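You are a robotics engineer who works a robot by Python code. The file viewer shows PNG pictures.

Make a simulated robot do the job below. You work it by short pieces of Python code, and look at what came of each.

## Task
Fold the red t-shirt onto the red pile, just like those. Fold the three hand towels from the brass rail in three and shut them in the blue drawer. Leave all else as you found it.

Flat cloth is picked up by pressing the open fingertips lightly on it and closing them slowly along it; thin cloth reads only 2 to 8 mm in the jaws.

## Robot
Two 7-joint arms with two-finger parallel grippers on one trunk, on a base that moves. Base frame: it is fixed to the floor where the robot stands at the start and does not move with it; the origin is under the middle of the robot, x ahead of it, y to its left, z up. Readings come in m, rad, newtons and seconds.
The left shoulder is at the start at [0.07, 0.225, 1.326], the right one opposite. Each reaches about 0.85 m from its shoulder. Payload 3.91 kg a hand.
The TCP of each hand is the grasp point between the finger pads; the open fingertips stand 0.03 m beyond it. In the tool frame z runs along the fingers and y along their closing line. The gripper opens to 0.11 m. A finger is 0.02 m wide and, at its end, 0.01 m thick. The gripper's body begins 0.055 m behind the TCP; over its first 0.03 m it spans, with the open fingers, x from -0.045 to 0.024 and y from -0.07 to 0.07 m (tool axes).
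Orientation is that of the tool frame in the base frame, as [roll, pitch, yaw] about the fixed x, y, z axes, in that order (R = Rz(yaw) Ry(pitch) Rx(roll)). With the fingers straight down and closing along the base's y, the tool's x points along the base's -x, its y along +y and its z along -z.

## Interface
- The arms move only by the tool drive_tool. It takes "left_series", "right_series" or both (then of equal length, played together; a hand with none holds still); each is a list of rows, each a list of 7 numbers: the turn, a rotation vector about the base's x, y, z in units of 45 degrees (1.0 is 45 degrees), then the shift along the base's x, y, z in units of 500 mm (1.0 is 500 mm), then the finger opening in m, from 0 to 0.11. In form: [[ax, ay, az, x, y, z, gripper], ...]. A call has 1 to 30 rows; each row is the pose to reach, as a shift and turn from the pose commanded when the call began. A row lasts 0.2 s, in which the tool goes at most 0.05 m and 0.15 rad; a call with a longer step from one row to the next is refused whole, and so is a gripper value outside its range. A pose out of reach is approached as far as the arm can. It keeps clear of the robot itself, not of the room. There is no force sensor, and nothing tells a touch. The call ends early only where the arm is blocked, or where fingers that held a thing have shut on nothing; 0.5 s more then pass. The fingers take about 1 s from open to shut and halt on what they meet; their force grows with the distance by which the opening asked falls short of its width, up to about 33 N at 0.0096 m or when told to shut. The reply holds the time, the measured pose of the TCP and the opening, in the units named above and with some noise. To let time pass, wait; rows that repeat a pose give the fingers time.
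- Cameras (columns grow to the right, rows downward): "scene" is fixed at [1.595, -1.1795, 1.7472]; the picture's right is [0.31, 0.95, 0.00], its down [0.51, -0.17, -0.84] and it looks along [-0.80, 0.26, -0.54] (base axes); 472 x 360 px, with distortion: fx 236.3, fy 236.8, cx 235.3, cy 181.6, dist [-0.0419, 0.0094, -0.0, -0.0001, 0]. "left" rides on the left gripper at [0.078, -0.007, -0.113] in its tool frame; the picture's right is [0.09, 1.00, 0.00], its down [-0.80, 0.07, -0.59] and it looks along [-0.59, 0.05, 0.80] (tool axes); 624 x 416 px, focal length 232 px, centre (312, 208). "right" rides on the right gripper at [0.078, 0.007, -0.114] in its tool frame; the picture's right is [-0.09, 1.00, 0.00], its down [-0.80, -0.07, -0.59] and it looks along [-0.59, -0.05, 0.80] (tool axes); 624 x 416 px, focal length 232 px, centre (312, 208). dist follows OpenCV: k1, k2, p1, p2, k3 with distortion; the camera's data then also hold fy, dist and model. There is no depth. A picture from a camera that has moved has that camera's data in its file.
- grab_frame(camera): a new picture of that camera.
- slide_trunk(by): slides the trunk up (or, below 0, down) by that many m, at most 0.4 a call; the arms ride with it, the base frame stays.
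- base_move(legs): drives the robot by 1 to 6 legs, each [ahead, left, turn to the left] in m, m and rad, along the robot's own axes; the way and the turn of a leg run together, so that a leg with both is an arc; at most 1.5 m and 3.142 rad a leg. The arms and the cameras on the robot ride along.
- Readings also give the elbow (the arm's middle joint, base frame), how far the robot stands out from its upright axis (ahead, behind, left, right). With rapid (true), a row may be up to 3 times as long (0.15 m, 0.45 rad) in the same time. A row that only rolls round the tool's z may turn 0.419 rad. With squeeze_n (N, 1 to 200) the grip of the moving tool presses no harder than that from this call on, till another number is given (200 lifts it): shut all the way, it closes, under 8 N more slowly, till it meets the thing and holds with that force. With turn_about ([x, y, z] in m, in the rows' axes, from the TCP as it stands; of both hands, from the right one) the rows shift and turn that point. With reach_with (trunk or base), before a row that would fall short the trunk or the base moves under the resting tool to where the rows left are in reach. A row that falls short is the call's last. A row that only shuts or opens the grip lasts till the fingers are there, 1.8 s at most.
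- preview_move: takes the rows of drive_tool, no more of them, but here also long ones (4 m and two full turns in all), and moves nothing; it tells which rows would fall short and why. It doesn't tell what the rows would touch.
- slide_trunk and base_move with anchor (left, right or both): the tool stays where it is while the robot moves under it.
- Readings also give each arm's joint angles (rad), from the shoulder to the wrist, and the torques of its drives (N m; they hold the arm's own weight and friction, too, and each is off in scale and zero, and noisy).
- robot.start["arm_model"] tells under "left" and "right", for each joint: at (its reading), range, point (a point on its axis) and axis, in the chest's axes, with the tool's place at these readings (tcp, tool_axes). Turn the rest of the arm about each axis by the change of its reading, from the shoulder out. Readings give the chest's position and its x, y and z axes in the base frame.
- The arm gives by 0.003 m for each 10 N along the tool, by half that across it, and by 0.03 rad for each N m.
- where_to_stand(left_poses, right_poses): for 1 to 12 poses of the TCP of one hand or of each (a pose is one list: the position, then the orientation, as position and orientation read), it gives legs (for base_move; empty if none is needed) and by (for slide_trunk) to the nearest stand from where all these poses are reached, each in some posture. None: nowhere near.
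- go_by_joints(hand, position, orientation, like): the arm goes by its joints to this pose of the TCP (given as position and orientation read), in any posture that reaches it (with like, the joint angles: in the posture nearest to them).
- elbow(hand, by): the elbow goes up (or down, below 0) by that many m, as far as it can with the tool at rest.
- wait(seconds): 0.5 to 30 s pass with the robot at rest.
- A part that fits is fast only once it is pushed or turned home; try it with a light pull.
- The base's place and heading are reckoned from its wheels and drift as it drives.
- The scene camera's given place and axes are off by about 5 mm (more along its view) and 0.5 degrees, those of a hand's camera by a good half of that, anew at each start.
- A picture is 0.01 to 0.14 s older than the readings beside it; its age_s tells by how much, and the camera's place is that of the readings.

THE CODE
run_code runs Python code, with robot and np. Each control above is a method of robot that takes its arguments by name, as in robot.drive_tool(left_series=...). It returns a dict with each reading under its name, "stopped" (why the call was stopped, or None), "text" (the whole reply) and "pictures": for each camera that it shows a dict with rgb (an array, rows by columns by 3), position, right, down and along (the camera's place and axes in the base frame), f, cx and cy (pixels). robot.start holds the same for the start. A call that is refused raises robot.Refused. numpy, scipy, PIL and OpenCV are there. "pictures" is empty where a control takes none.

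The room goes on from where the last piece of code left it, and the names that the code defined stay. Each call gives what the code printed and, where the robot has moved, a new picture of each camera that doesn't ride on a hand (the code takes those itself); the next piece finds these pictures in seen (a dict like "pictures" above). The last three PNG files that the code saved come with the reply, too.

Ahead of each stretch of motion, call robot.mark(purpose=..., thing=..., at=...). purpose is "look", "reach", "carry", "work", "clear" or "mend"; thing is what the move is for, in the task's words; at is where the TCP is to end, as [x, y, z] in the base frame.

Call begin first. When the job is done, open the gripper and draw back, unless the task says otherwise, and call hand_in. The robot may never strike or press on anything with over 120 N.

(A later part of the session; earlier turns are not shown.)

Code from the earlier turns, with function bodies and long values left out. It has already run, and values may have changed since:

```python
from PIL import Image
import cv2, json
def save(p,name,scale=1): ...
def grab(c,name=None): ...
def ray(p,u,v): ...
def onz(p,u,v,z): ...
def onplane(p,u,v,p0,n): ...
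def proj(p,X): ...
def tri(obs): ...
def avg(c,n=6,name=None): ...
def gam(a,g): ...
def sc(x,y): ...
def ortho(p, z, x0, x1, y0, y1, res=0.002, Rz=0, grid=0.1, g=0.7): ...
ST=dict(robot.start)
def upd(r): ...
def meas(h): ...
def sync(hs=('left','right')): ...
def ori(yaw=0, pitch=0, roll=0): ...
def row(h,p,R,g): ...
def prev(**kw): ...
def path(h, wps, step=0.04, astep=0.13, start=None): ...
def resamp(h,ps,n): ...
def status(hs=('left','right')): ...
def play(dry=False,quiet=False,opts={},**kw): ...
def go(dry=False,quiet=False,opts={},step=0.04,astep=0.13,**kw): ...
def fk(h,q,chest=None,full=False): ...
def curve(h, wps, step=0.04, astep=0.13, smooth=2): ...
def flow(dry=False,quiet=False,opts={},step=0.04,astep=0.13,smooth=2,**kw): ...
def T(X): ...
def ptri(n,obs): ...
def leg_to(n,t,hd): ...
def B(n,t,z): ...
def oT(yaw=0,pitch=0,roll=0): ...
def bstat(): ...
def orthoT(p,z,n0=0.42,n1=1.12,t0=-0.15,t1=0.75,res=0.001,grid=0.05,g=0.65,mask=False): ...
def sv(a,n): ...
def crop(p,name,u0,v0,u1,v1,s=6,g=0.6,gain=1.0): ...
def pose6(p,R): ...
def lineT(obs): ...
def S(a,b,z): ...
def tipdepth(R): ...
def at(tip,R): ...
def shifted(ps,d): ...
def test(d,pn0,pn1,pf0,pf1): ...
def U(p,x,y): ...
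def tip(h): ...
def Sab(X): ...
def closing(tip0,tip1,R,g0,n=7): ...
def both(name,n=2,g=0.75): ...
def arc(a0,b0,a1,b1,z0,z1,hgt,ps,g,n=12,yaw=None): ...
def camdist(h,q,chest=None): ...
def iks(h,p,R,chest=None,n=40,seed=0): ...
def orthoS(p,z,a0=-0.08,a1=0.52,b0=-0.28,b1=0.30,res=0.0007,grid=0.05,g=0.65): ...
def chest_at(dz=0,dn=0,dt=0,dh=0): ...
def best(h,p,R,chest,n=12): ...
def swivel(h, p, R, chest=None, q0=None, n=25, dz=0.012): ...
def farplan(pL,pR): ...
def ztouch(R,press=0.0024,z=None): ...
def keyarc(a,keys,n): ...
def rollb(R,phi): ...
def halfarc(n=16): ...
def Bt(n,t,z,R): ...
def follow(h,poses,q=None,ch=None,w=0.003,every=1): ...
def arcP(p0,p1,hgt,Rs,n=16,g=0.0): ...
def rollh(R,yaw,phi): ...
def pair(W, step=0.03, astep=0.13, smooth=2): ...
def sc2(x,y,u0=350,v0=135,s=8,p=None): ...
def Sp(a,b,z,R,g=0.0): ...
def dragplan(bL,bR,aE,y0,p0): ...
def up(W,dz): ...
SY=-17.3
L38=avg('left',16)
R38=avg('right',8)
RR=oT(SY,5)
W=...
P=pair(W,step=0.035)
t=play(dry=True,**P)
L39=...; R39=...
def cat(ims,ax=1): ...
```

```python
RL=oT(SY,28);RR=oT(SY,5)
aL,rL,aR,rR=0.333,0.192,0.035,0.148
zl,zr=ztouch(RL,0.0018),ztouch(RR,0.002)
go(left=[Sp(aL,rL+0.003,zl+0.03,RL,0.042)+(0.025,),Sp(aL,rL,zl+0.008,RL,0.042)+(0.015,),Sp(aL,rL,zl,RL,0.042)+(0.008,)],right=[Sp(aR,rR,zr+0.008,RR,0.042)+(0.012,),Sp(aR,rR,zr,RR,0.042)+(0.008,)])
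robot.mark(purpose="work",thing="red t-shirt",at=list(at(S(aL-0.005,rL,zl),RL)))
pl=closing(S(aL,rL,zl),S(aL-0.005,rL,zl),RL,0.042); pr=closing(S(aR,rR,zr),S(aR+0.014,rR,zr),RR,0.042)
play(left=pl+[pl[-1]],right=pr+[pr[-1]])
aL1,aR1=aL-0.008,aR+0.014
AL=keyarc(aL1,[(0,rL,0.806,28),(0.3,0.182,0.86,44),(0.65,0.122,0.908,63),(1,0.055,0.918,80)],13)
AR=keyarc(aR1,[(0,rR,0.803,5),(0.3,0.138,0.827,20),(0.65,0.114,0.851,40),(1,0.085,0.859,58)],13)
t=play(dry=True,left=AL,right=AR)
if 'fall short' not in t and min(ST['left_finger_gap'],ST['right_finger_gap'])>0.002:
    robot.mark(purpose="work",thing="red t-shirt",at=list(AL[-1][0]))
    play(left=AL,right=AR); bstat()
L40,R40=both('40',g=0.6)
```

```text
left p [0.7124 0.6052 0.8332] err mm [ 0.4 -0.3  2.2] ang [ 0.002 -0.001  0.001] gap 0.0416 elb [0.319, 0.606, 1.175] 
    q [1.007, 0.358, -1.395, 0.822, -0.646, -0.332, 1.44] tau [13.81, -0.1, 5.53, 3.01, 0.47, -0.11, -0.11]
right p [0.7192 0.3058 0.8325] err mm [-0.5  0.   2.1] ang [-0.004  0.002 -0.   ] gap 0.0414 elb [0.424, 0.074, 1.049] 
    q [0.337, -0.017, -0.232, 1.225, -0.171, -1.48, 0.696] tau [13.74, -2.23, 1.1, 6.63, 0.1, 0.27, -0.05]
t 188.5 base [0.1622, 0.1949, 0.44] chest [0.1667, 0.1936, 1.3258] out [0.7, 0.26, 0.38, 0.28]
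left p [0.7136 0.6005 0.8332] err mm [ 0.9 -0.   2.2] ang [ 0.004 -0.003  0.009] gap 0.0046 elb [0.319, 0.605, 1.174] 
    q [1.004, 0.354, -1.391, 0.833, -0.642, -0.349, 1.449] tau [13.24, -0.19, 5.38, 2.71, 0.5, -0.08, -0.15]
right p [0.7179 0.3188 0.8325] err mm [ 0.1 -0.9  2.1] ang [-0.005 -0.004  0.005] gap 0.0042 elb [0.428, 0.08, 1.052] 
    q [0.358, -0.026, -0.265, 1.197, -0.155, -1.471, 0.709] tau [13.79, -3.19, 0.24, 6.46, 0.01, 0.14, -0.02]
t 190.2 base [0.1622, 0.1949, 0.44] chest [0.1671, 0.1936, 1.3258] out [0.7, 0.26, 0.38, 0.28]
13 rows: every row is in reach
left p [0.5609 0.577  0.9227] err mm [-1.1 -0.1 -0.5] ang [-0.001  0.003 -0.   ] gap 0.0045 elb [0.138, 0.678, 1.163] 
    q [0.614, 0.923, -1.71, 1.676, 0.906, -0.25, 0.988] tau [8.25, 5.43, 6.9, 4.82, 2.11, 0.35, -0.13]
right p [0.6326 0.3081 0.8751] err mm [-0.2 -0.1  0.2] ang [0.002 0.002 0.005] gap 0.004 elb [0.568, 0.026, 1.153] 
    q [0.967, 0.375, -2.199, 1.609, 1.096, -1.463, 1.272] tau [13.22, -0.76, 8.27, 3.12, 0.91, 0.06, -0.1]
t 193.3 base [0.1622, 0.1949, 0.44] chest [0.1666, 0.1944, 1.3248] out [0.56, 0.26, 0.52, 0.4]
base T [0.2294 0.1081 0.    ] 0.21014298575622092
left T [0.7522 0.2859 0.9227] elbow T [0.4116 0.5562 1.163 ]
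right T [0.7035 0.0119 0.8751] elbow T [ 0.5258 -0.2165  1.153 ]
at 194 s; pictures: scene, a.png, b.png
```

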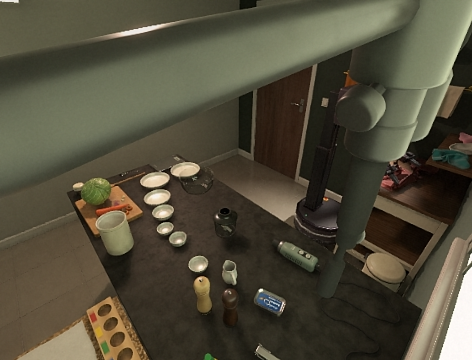

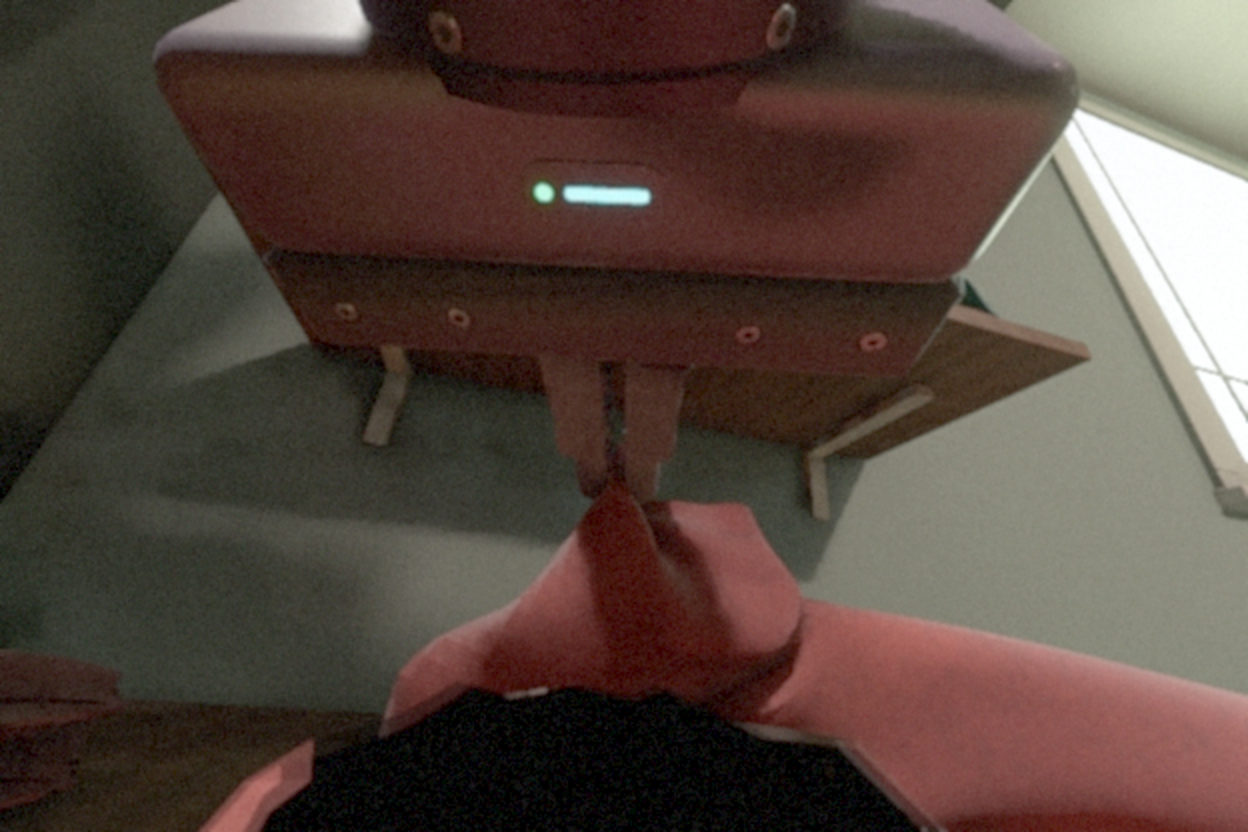

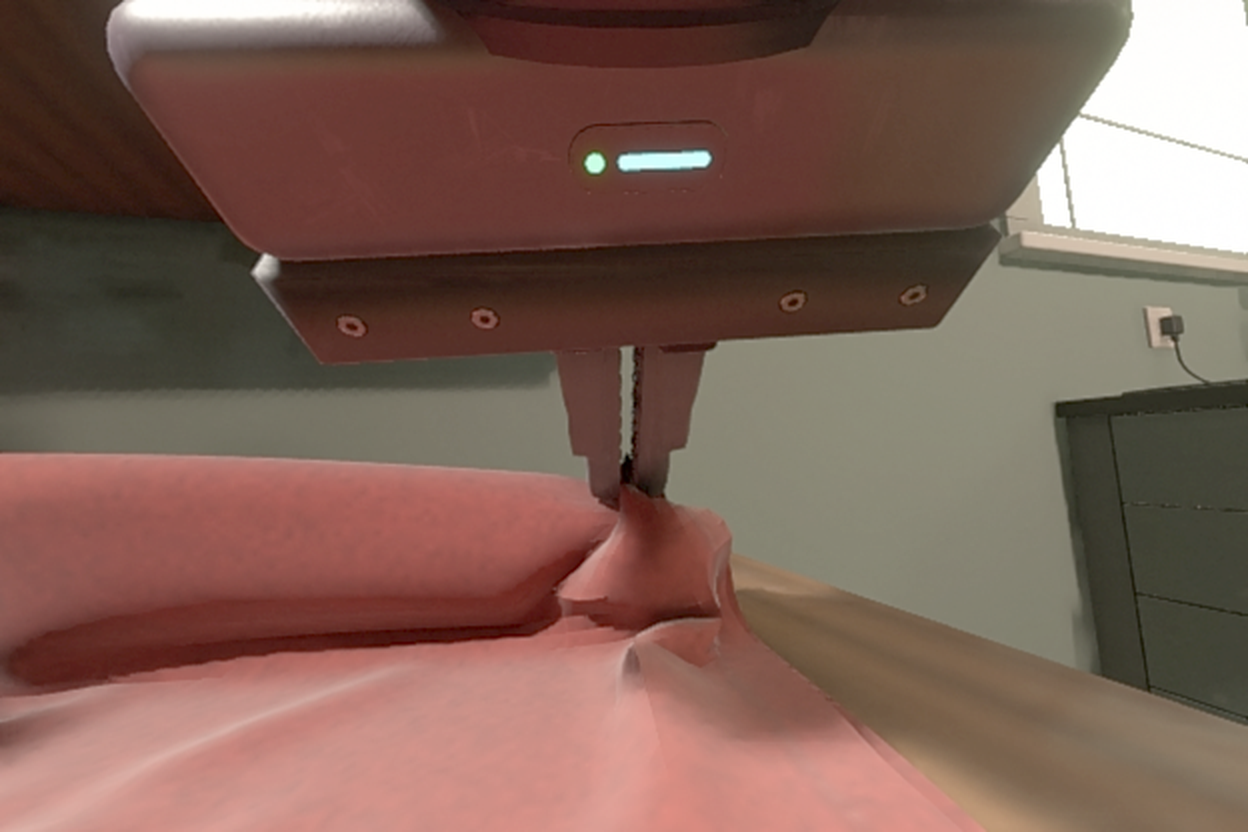

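```python
S1=avg('scene',12,'S1'); crop(S1,'a.png',370,135,452,210,s=12,g=0.6)
L40=avg('left',12); print(Sab(L40['position']),Sab(R40['position']))
crop(dict(rgb=np.rot90(L40['rgb'],2)),'b.png',80,280,520,416,s=3,g=0.35)
print([Sab(onz(*U(R40,x,y),0.805)).round(3) for x,y in [(30,690),(300,650),(530,635),(750,625),(980,830)]])
```

```text
[ 0.3178 -0.1002  0.8668] [ 0.0556 -0.0786  0.8691]
[array([0.246, 0.086, 0.805]), array([0.17 , 0.1  , 0.805]), array([0.086, 0.094, 0.805]), array([0.009, 0.085, 0.805]), array([ 0.   , -0.003,  0.805])]
at 194 s; pictures: a.png, b.png
```

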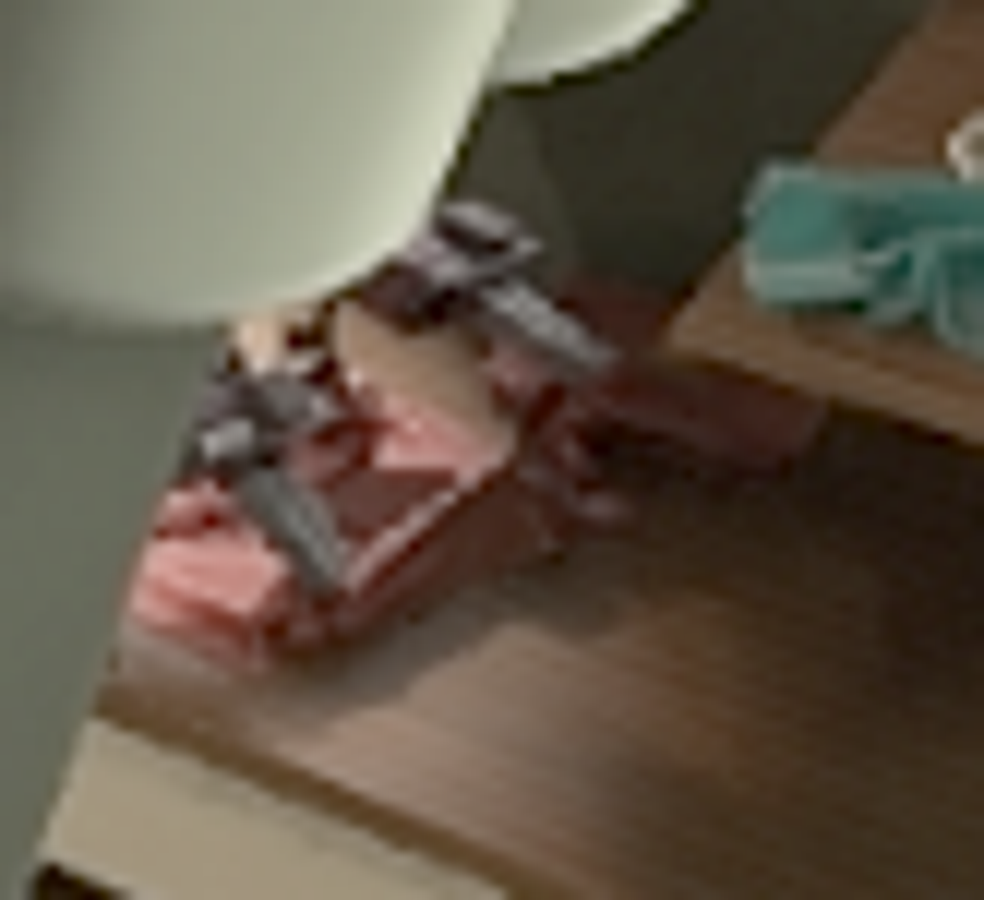

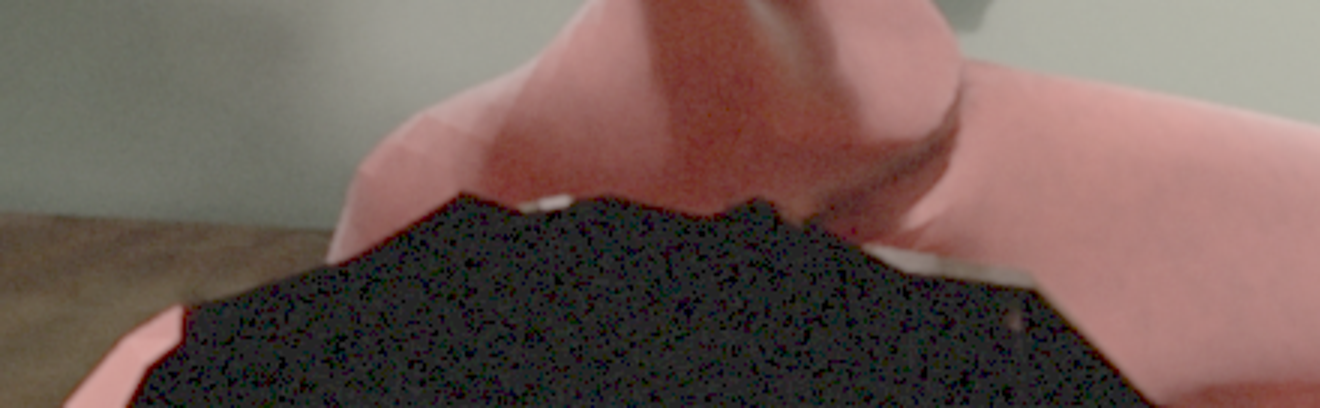

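```python
go(left=[Sp(aL1,0.036,0.920,oT(SY,74))+(0.010,)],right=[Sp(aR1,0.077,0.857,oT(SY,60))+(0.005,)],quiet=True)
robot.mark(purpose="clear",thing="red t-shirt",at=list(at(S(0.30,-0.07,0.97),oT(SY,32))))
go(left=[(None,None,0.05)],quiet=True)
go(right=[(None,None,0.05)],quiet=True)
Rv=oT(SY,32)
W=dict(left=[Sp(0.32,0.02,0.96,oT(SY,60),0.05),Sp(0.32,-0.08,0.96,Rv,0.05)],right=[Sp(0.047,0.07,0.90,oT(SY,55),0.05),Sp(0.09,-0.09,0.95,oT(20,32),0.05)])
P=pair(W,step=0.04); t=play(dry=True,**P)
if 'fall short' not in t:
    play(**P); bstat()
    L41,R41=both('41',n=4,g=0.7)
    sv(cat([orthoS(L41,0.81,-0.05,0.5,-0.15,0.2),orthoS(R41,0.81,-0.05,0.5,-0.15,0.2)],0),'c.png')
```

```text
8 rows: every row is in reach
left p [0.4416 0.5562 0.9862] err mm [-0.8  0.3  0.8] ang [ 0.001 -0.001  0.003] gap 0.0499 elb [0.074, 0.716, 1.28] 
    q [0.958, 1.356, -1.424, 2.33, -0.735, -0.661, 1.885] tau [6.66, 4.54, 7.43, 3.65, 0.96, -0.13, -0.1]
right p [0.4664 0.3179 0.9754] err mm [-1.4  0.4 -0. ] ang [-0.007 -0.005  0.002] gap 0.0504 elb [0.478, -0.0849, 1.089] 
    q [0.393, 0.62, -1.475, 2.299, 0.73, -1.466, 0.445] tau [7.74, -1.27, 5.78, 7.45, 0.41, 0.74, 0.0]
t 199.2 base [0.1622, 0.1949, 0.44] chest [0.165, 0.1936, 1.3249] out [0.44, 0.26, 0.58, 0.45]
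base T [0.2294 0.1081 0.    ] 0.21014298575622092
left T [0.6353 0.3175 0.9862] elbow T [0.3697 0.6176 1.28  ]
right T [0.5571 0.091  0.9754] elbow T [ 0.3973 -0.279   1.089 ]
at 200 s; pictures: scene, a.png, b.png, c.png
```

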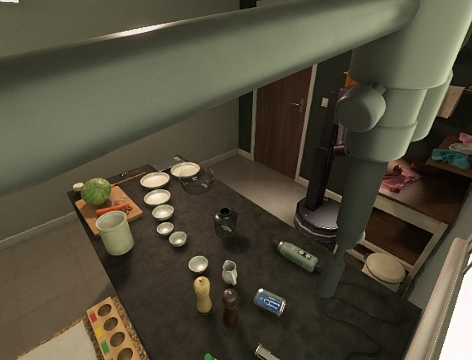

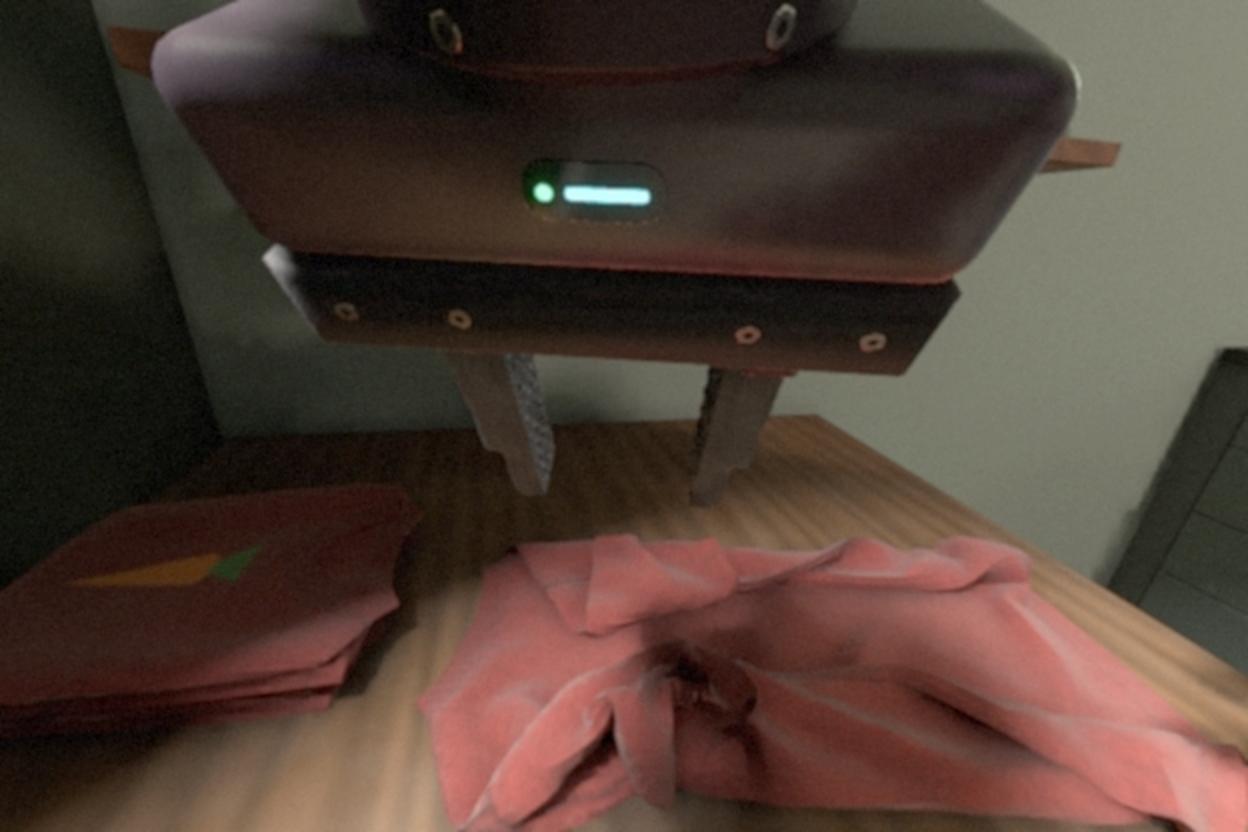

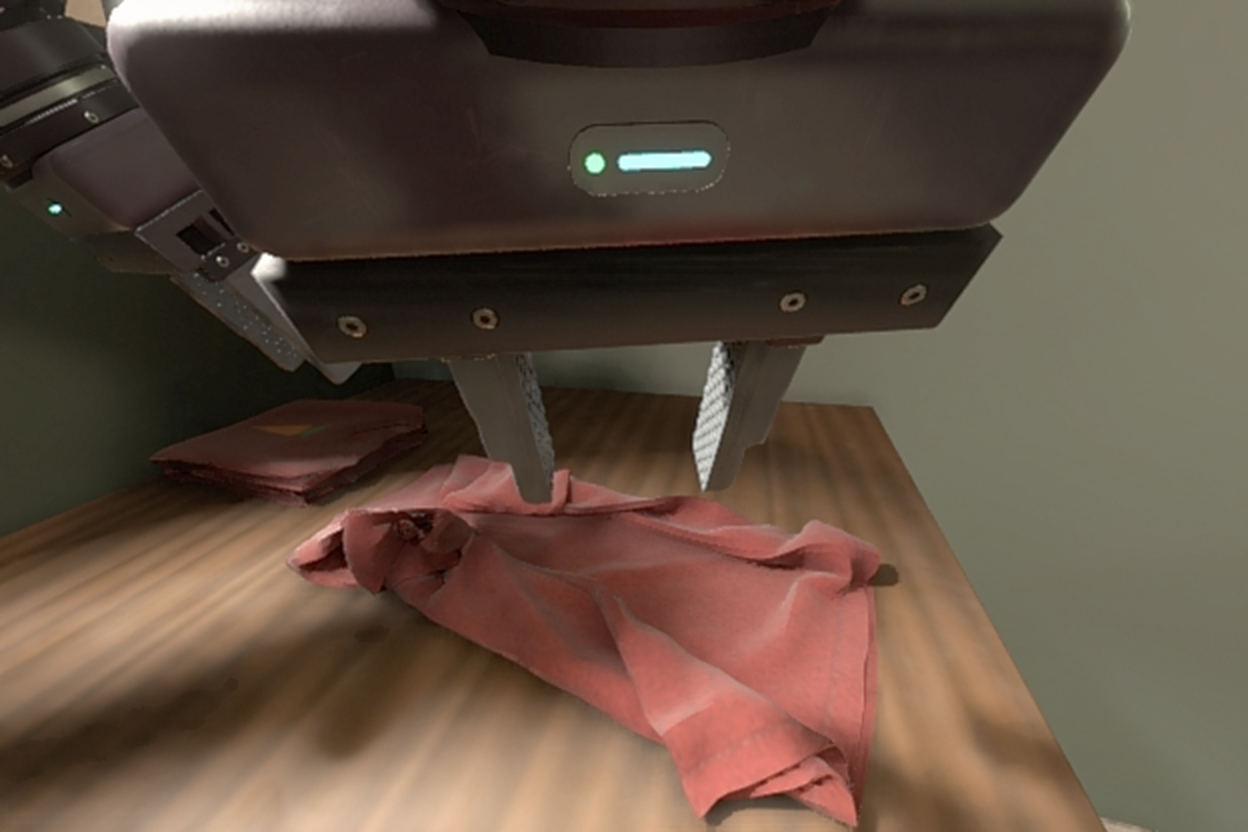

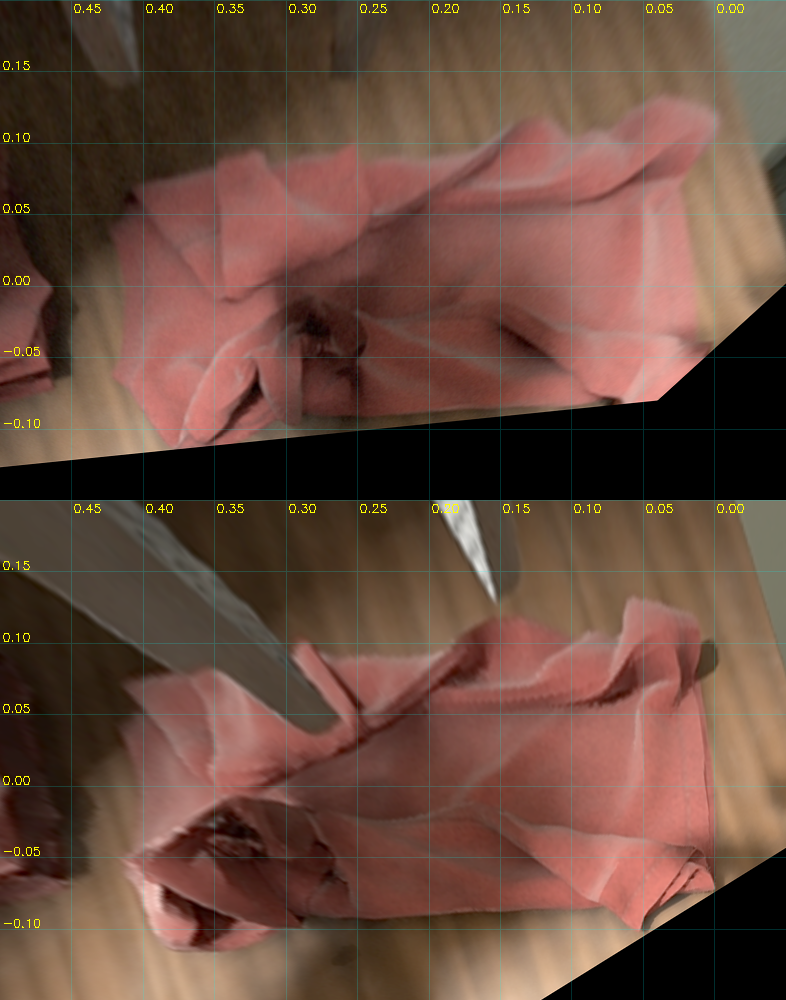

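```python
L41=avg('left',12);R41=avg('right',8)
crop(dict(rgb=np.rot90(L41['rgb'],2)),'a.png',200,255,540,416,s=4,g=0.7)
crop(dict(rgb=np.rot90(R41['rgb'],2)),'b.png',135,215,455,416,s=4,g=0.7)
def stri(n,obs):
    X,e=tri(obs); print(n,Sab(X).round(3),[list(x) for x in e]); return X
stri('far hem top',[U(L41,955,538),U(R41,810,521)])
stri('far hem end',[U(L41,1028,556),U(R41,880,553)])
stri('far hem bump',[U(L41,862,538),U(R41,695,497)])
stri('far cuff low',[U(L41,714,539),U(R41,567,470)])
stri('far shoulder',[U(L41,518,546),U(R41,460,455)])
stri('lobe',[U(L41,667,806),U(R41,375,593)])
stri('knot',[U(L41,690,675),U(R41,410,525)])
stri('near shoulder',[U(L41,470,830),U(R41,288,562)])
```

```text
far hem top [0.059 0.11  0.822] [[np.float64(0.0), np.float64(-0.0)], [np.float64(-0.0), np.float64(0.1)]]
far hem end [0.01  0.097 0.82 ] [[np.float64(0.0), np.float64(0.2)], [np.float64(0.1), np.float64(-0.2)]]
far hem bump [0.142 0.088 0.829] [[np.float64(0.0), np.float64(-0.1)], [np.float64(-0.0), np.float64(0.1)]]
far cuff low [0.258 0.068 0.832] [[np.float64(0.0), np.float64(0.4)], [np.float64(0.1), np.float64(-0.3)]]
far shoulder [0.405 0.065 0.813] [[np.float64(-0.1), np.float64(0.6)], [np.float64(0.1), np.float64(-0.4)]]
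lobe [ 0.293 -0.097  0.809] [[np.float64(0.0), np.float64(-1.0)], [np.float64(-0.4), np.float64(0.5)]]
knot [ 0.285 -0.065  0.848] [[np.float64(-0.0), np.float64(-2.3)], [np.float64(-0.8), np.float64(1.3)]]
near shoulder [ 0.372 -0.115  0.814] [[np.float64(0.0), np.float64(-0.0)], [np.float64(-0.0), np.float64(0.0)]]
at 200 s; pictures: a.png, b.png
```

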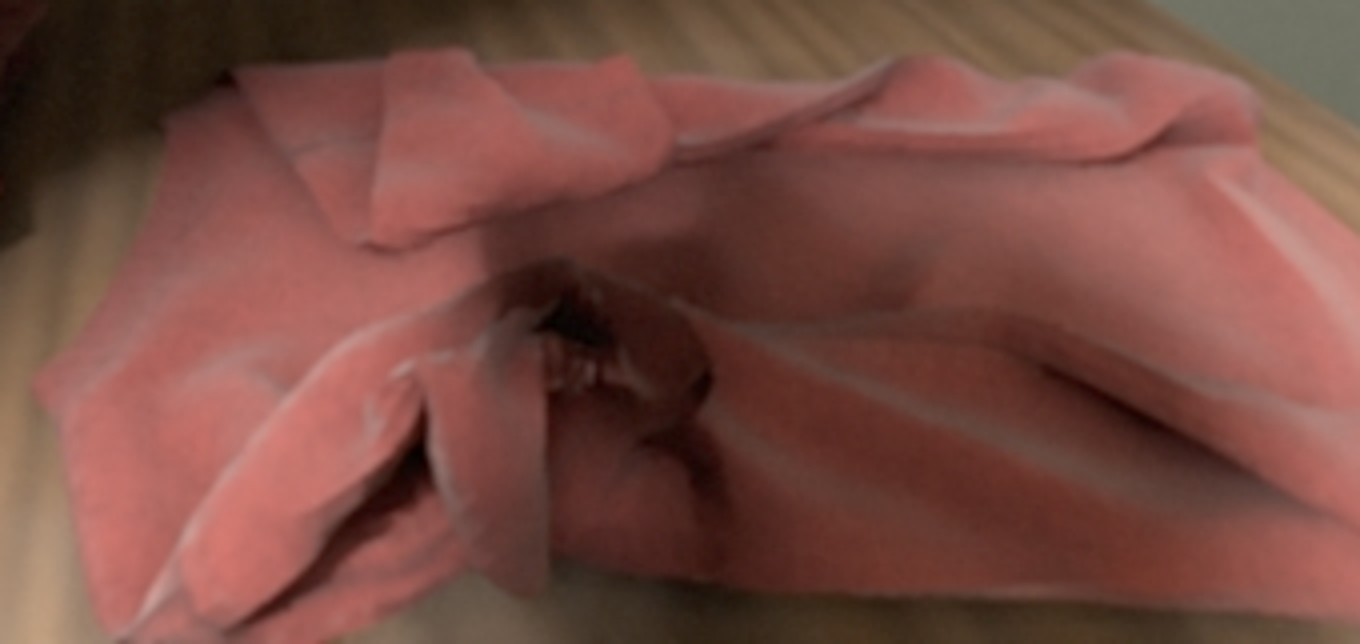

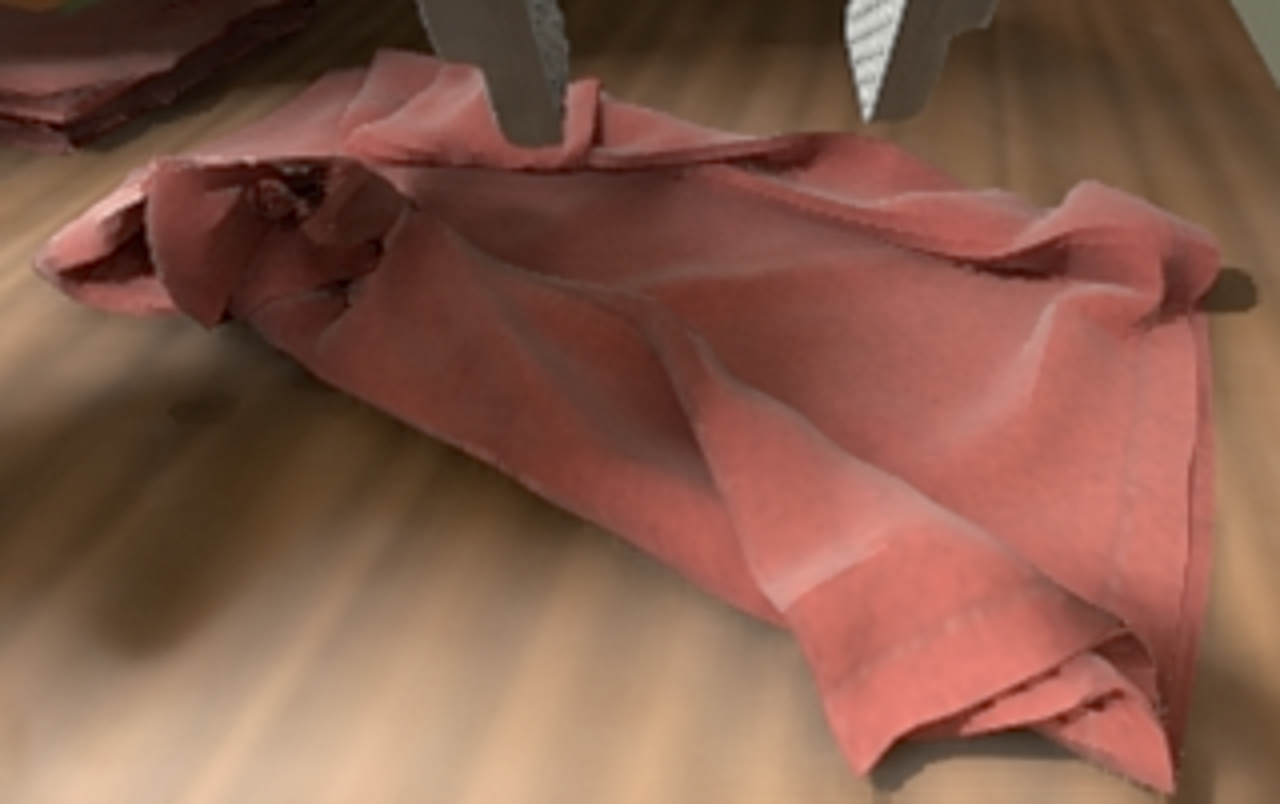

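```python
status()
import inspect
```

```text
left p [0.4416 0.5562 0.9862] err mm [-0.8  0.3  0.8] ang [ 0.001 -0.001  0.003] gap 0.0499 elb [0.074, 0.716, 1.28] 
    q [0.958, 1.356, -1.424, 2.33, -0.735, -0.661, 1.885] tau [6.66, 4.54, 7.43, 3.65, 0.96, -0.13, -0.1]
right p [0.4664 0.3179 0.9754] err mm [-1.4  0.4 -0. ] ang [-0.007 -0.005  0.002] gap 0.0504 elb [0.478, -0.0849, 1.089] 
    q [0.393, 0.62, -1.475, 2.299, 0.73, -1.466, 0.445] tau [7.74, -1.27, 5.78, 7.45, 0.41, 0.74, 0.0]
t 199.2 base [0.1622, 0.1949, 0.44] chest [0.165, 0.1936, 1.3249] out [0.44, 0.26, 0.58, 0.45]
at 200 s; pictures: none, as the robot has not moved
```

```python
l,r=both('20',n=3)
S1=avg('scene',6,'S20')
crop(S1,'c.png',370,135,472,225,s=8)
```

```text
at 200 s; pictures: a.png, b.png, c.png
```

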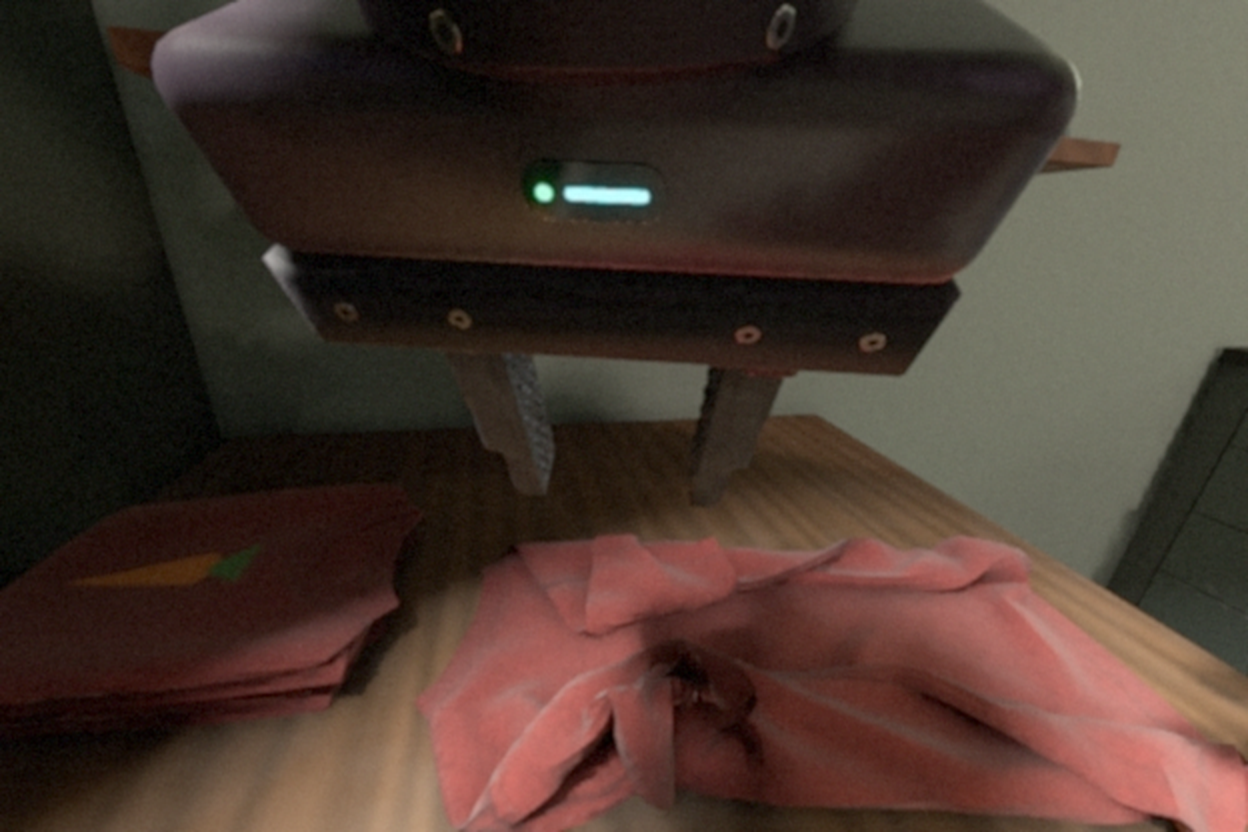

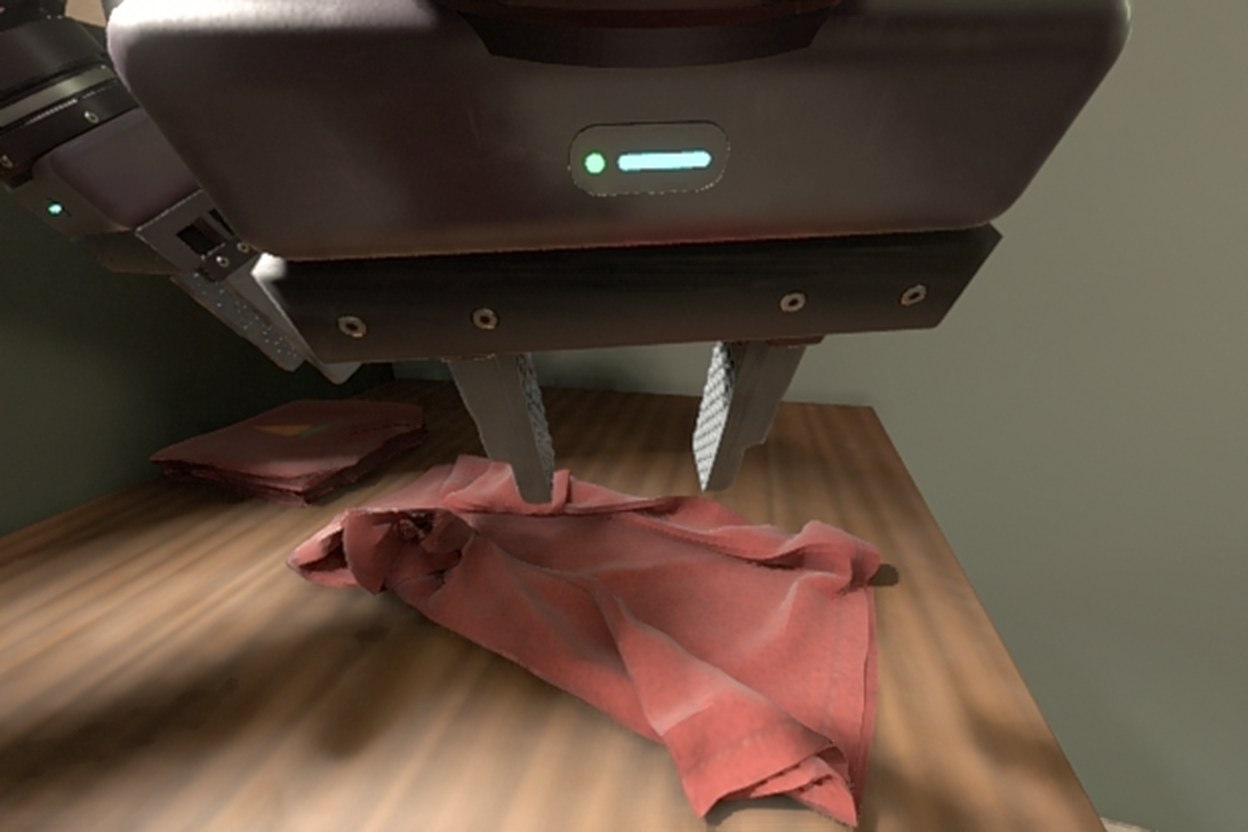

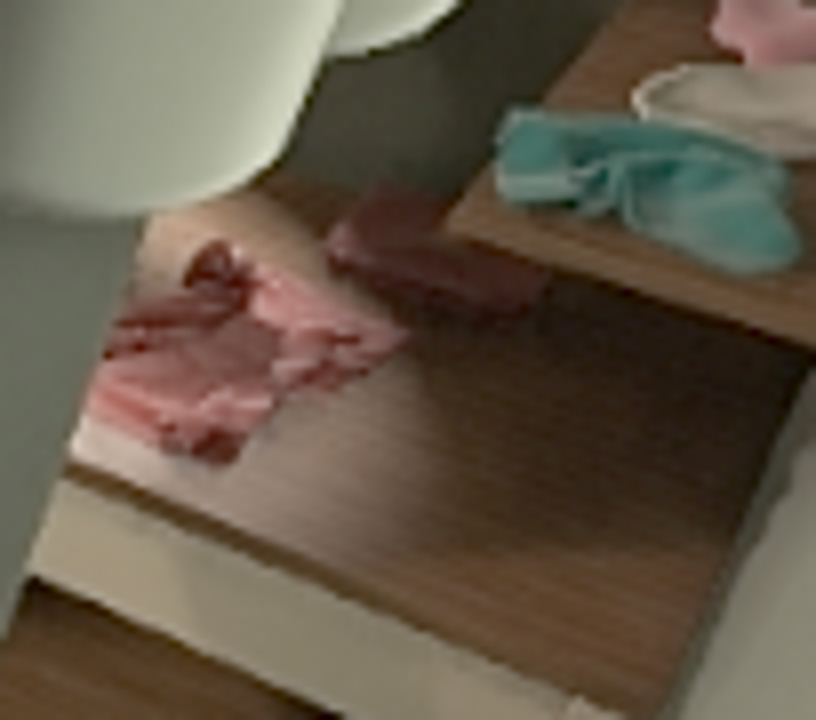

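```python
a=orthoS(l,0.812,a0=-0.06,a1=0.50,b0=-0.18,b1=0.18,res=0.0005)
b=orthoS(r,0.812,a0=-0.06,a1=0.50,b0=-0.18,b1=0.18,res=0.0005)
Image.fromarray(a).save('a.png');Image.fromarray(b).save('b.png')
Image.fromarray(orthoT(l,0.825,n0=0.5,n1=0.95,t0=0.1,t1=0.70,res=0.0006,g=0.5)).save('c.png')
```

```text
at 200 s; pictures: a.png, b.png, c.png
```

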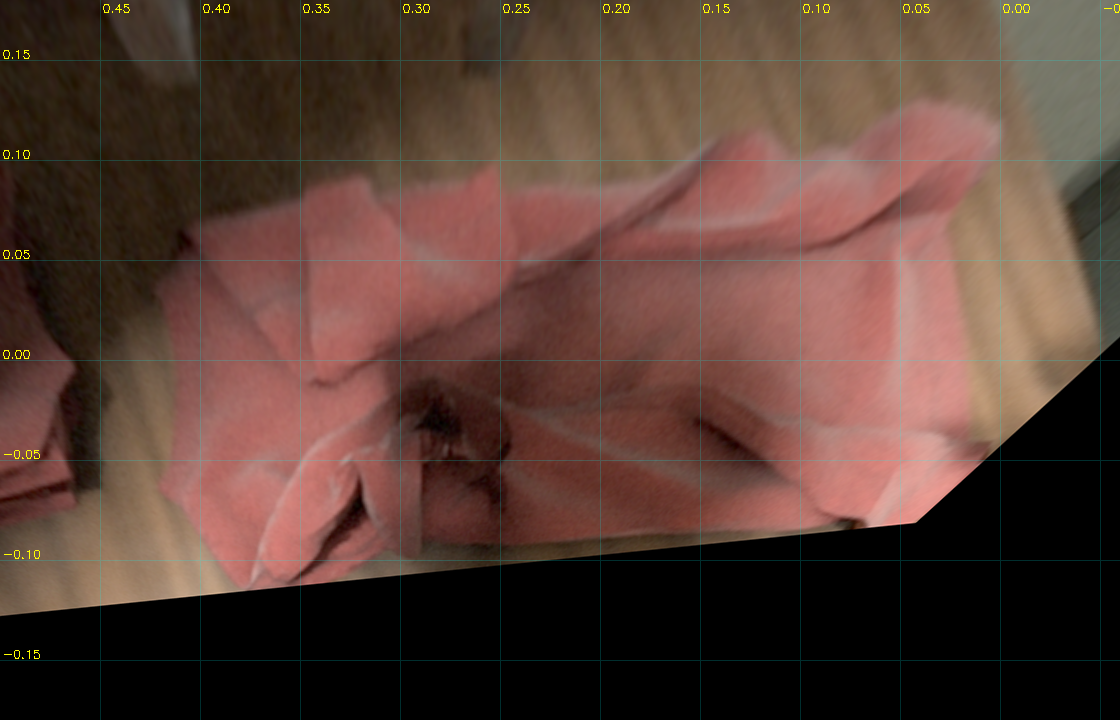

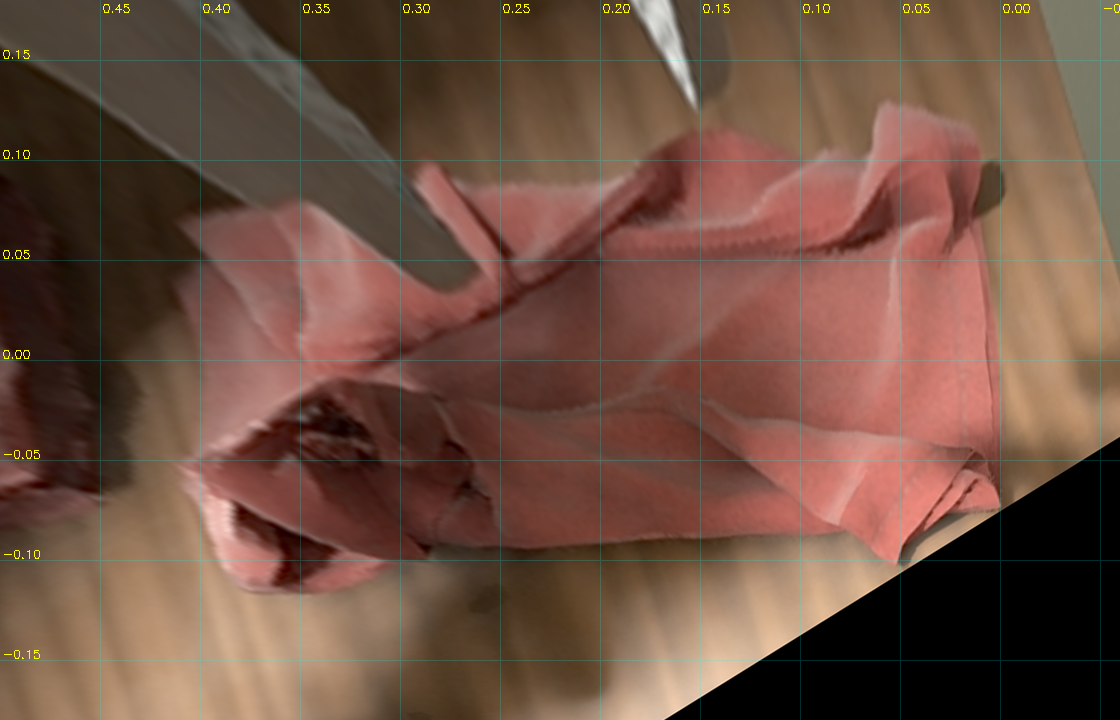

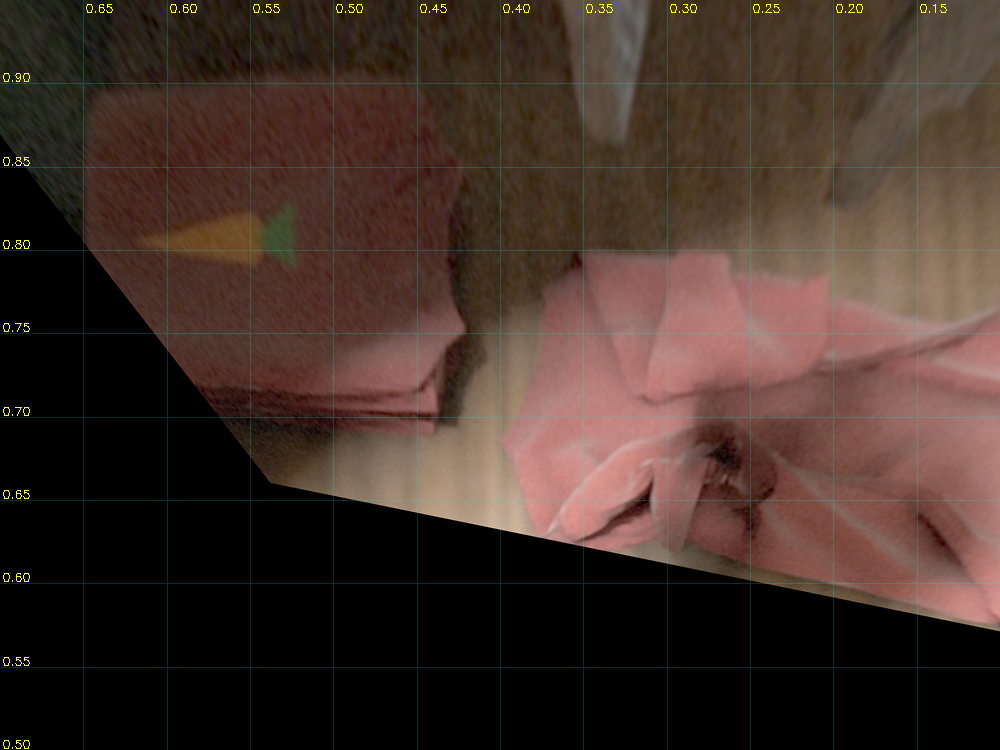

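```python
def zoom(p,x0,y0,x1,y1,name,s=4,g=0.7):
    # region given in 2x rotated picture coordinates
    a=gam(p['rgb'],g)[::-1,::-1]
    im=Image.fromarray(np.ascontiguousarray(a)).resize((624*2*s,416*2*s),Image.BICUBIC).crop((x0*s,y0*s,x1*s,y1*s))
    im=np.array(im)
    for x in range((x0//50+1)*50,x1,50):
        cv2.line(im,((x-x0)*s,0),((x-x0)*s,8),(255,255,0),1); cv2.putText(im,str(x),((x-x0)*s+2,20),0,0.45,(255,255,0),1)
    for y in range((y0//50+1)*50,y1,50):
        cv2.line(im,(0,(y-y0)*s),(8,(y-y0)*s),(255,255,0),1); cv2.putText(im,str(y),(10,(y-y0)*s+4),0,0.45,(255,255,0),1)
    Image.fromarray(im).save(name)
l=avg('left',10,'L20');r=avg('right',10,'R20')
zoom(l,400,600,800,832,'a.png',3); zoom(r,270,450,570,640,'b.png',4)
print(Sab(l['position']),Sab(r['position']))
```

```text
[ 0.3131 -0.2223  1.0401] [ 0.0102 -0.2084  1.0299]
at 200 s; pictures: a.png, b.png
```

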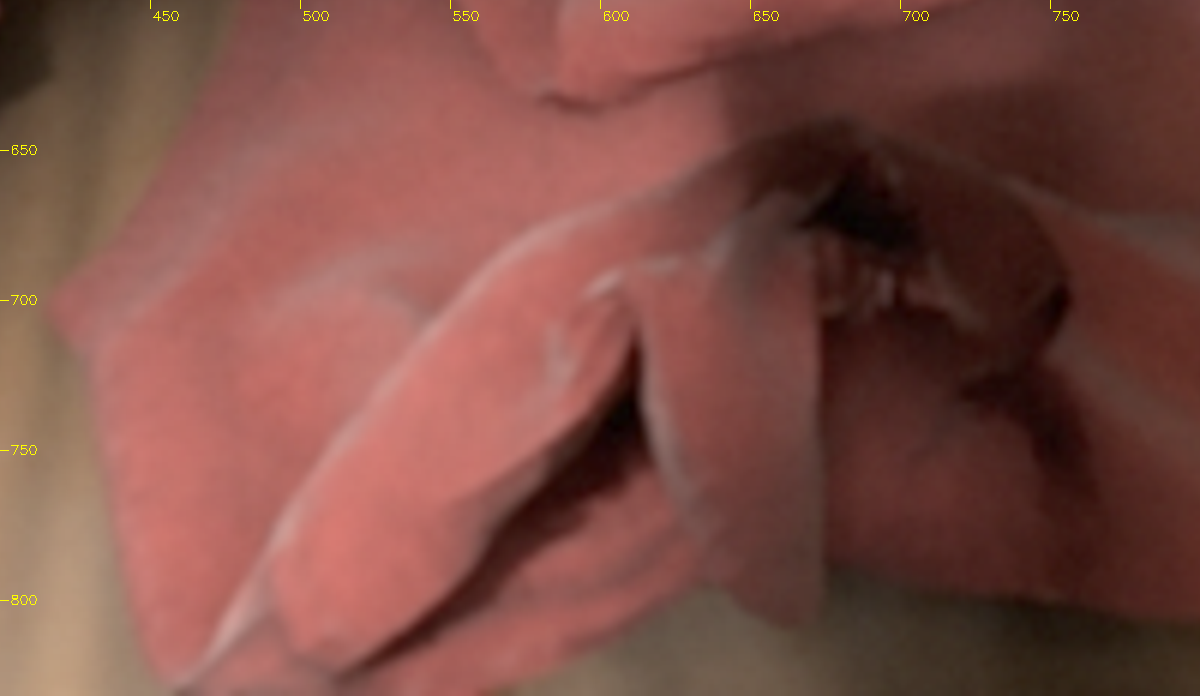

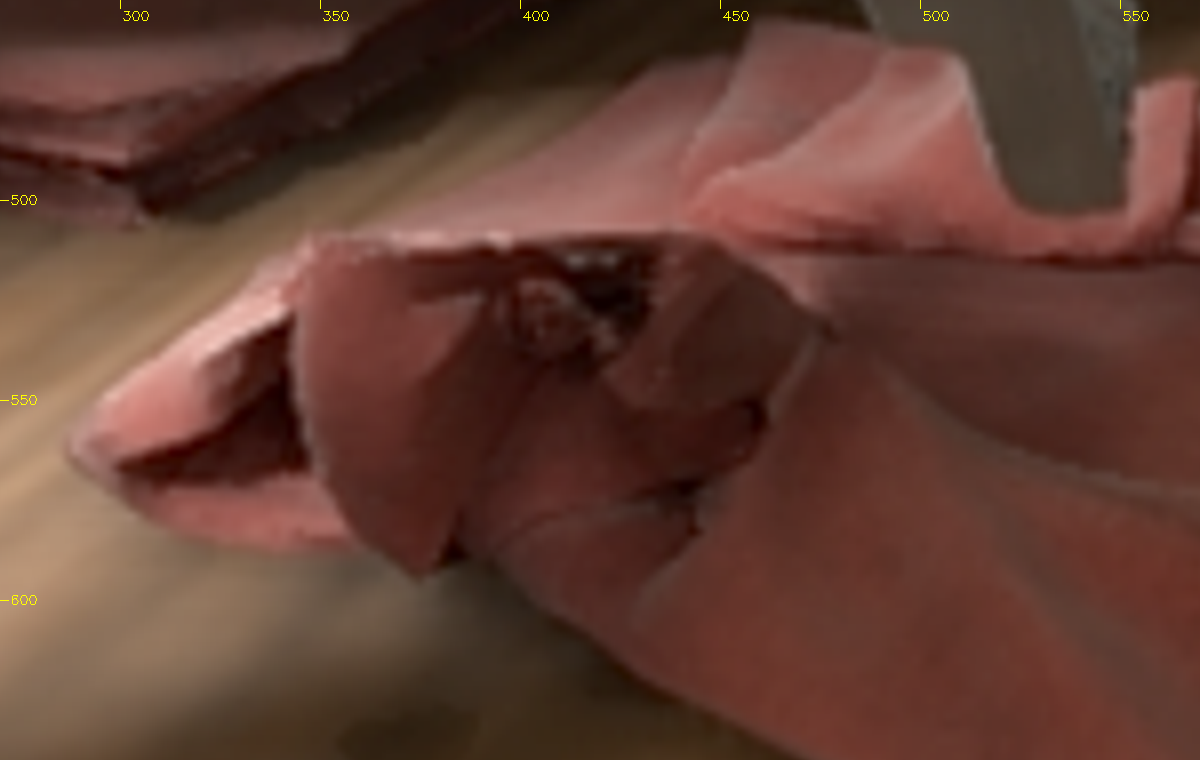

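```python
stri('lobe tip',[U(l,664,809),U(r,376,594)])
stri('lobe root L',[U(l,606,694),U(r,348,511)])
stri('lobe root R',[U(l,671,680),U(r,392,523)])
stri('knot',[U(l,680,692),U(r,406,530)])
stri('cuff right',[U(l,756,698),U(r,462,553)])
stri('top',[U(l,680,641),U(r,440,508)])
stri('shoulder fold',[U(l,512,826),U(r,299,568)])
```

```text
lobe tip [ 0.294 -0.096  0.806] [[np.float64(0.0), np.float64(-0.4)], [np.float64(-0.2), np.float64(0.2)]]
lobe root L [ 0.322 -0.086  0.859] [[np.float64(0.1), np.float64(-1.6)], [np.float64(-0.5), np.float64(0.8)]]
lobe root R [ 0.294 -0.072  0.851] [[np.float64(0.0), np.float64(-3.0)], [np.float64(-1.0), np.float64(1.6)]]
knot [ 0.289 -0.068  0.843] [[np.float64(0.0), np.float64(-0.4)], [np.float64(-0.1), np.float64(0.2)]]
cuff right [ 0.25  -0.055  0.829] [[np.float64(0.0), np.float64(0.6)], [np.float64(0.2), np.float64(-0.3)]]
top [ 0.288 -0.041  0.845] [[np.float64(0.0), np.float64(0.0)], [np.float64(-0.0), np.float64(-0.0)]]
shoulder fold [ 0.355 -0.114  0.816] [[np.float64(0.3), np.float64(-1.5)], [np.float64(-0.5), np.float64(0.6)]]
at 200 s; pictures: none, as the robot has not moved
```

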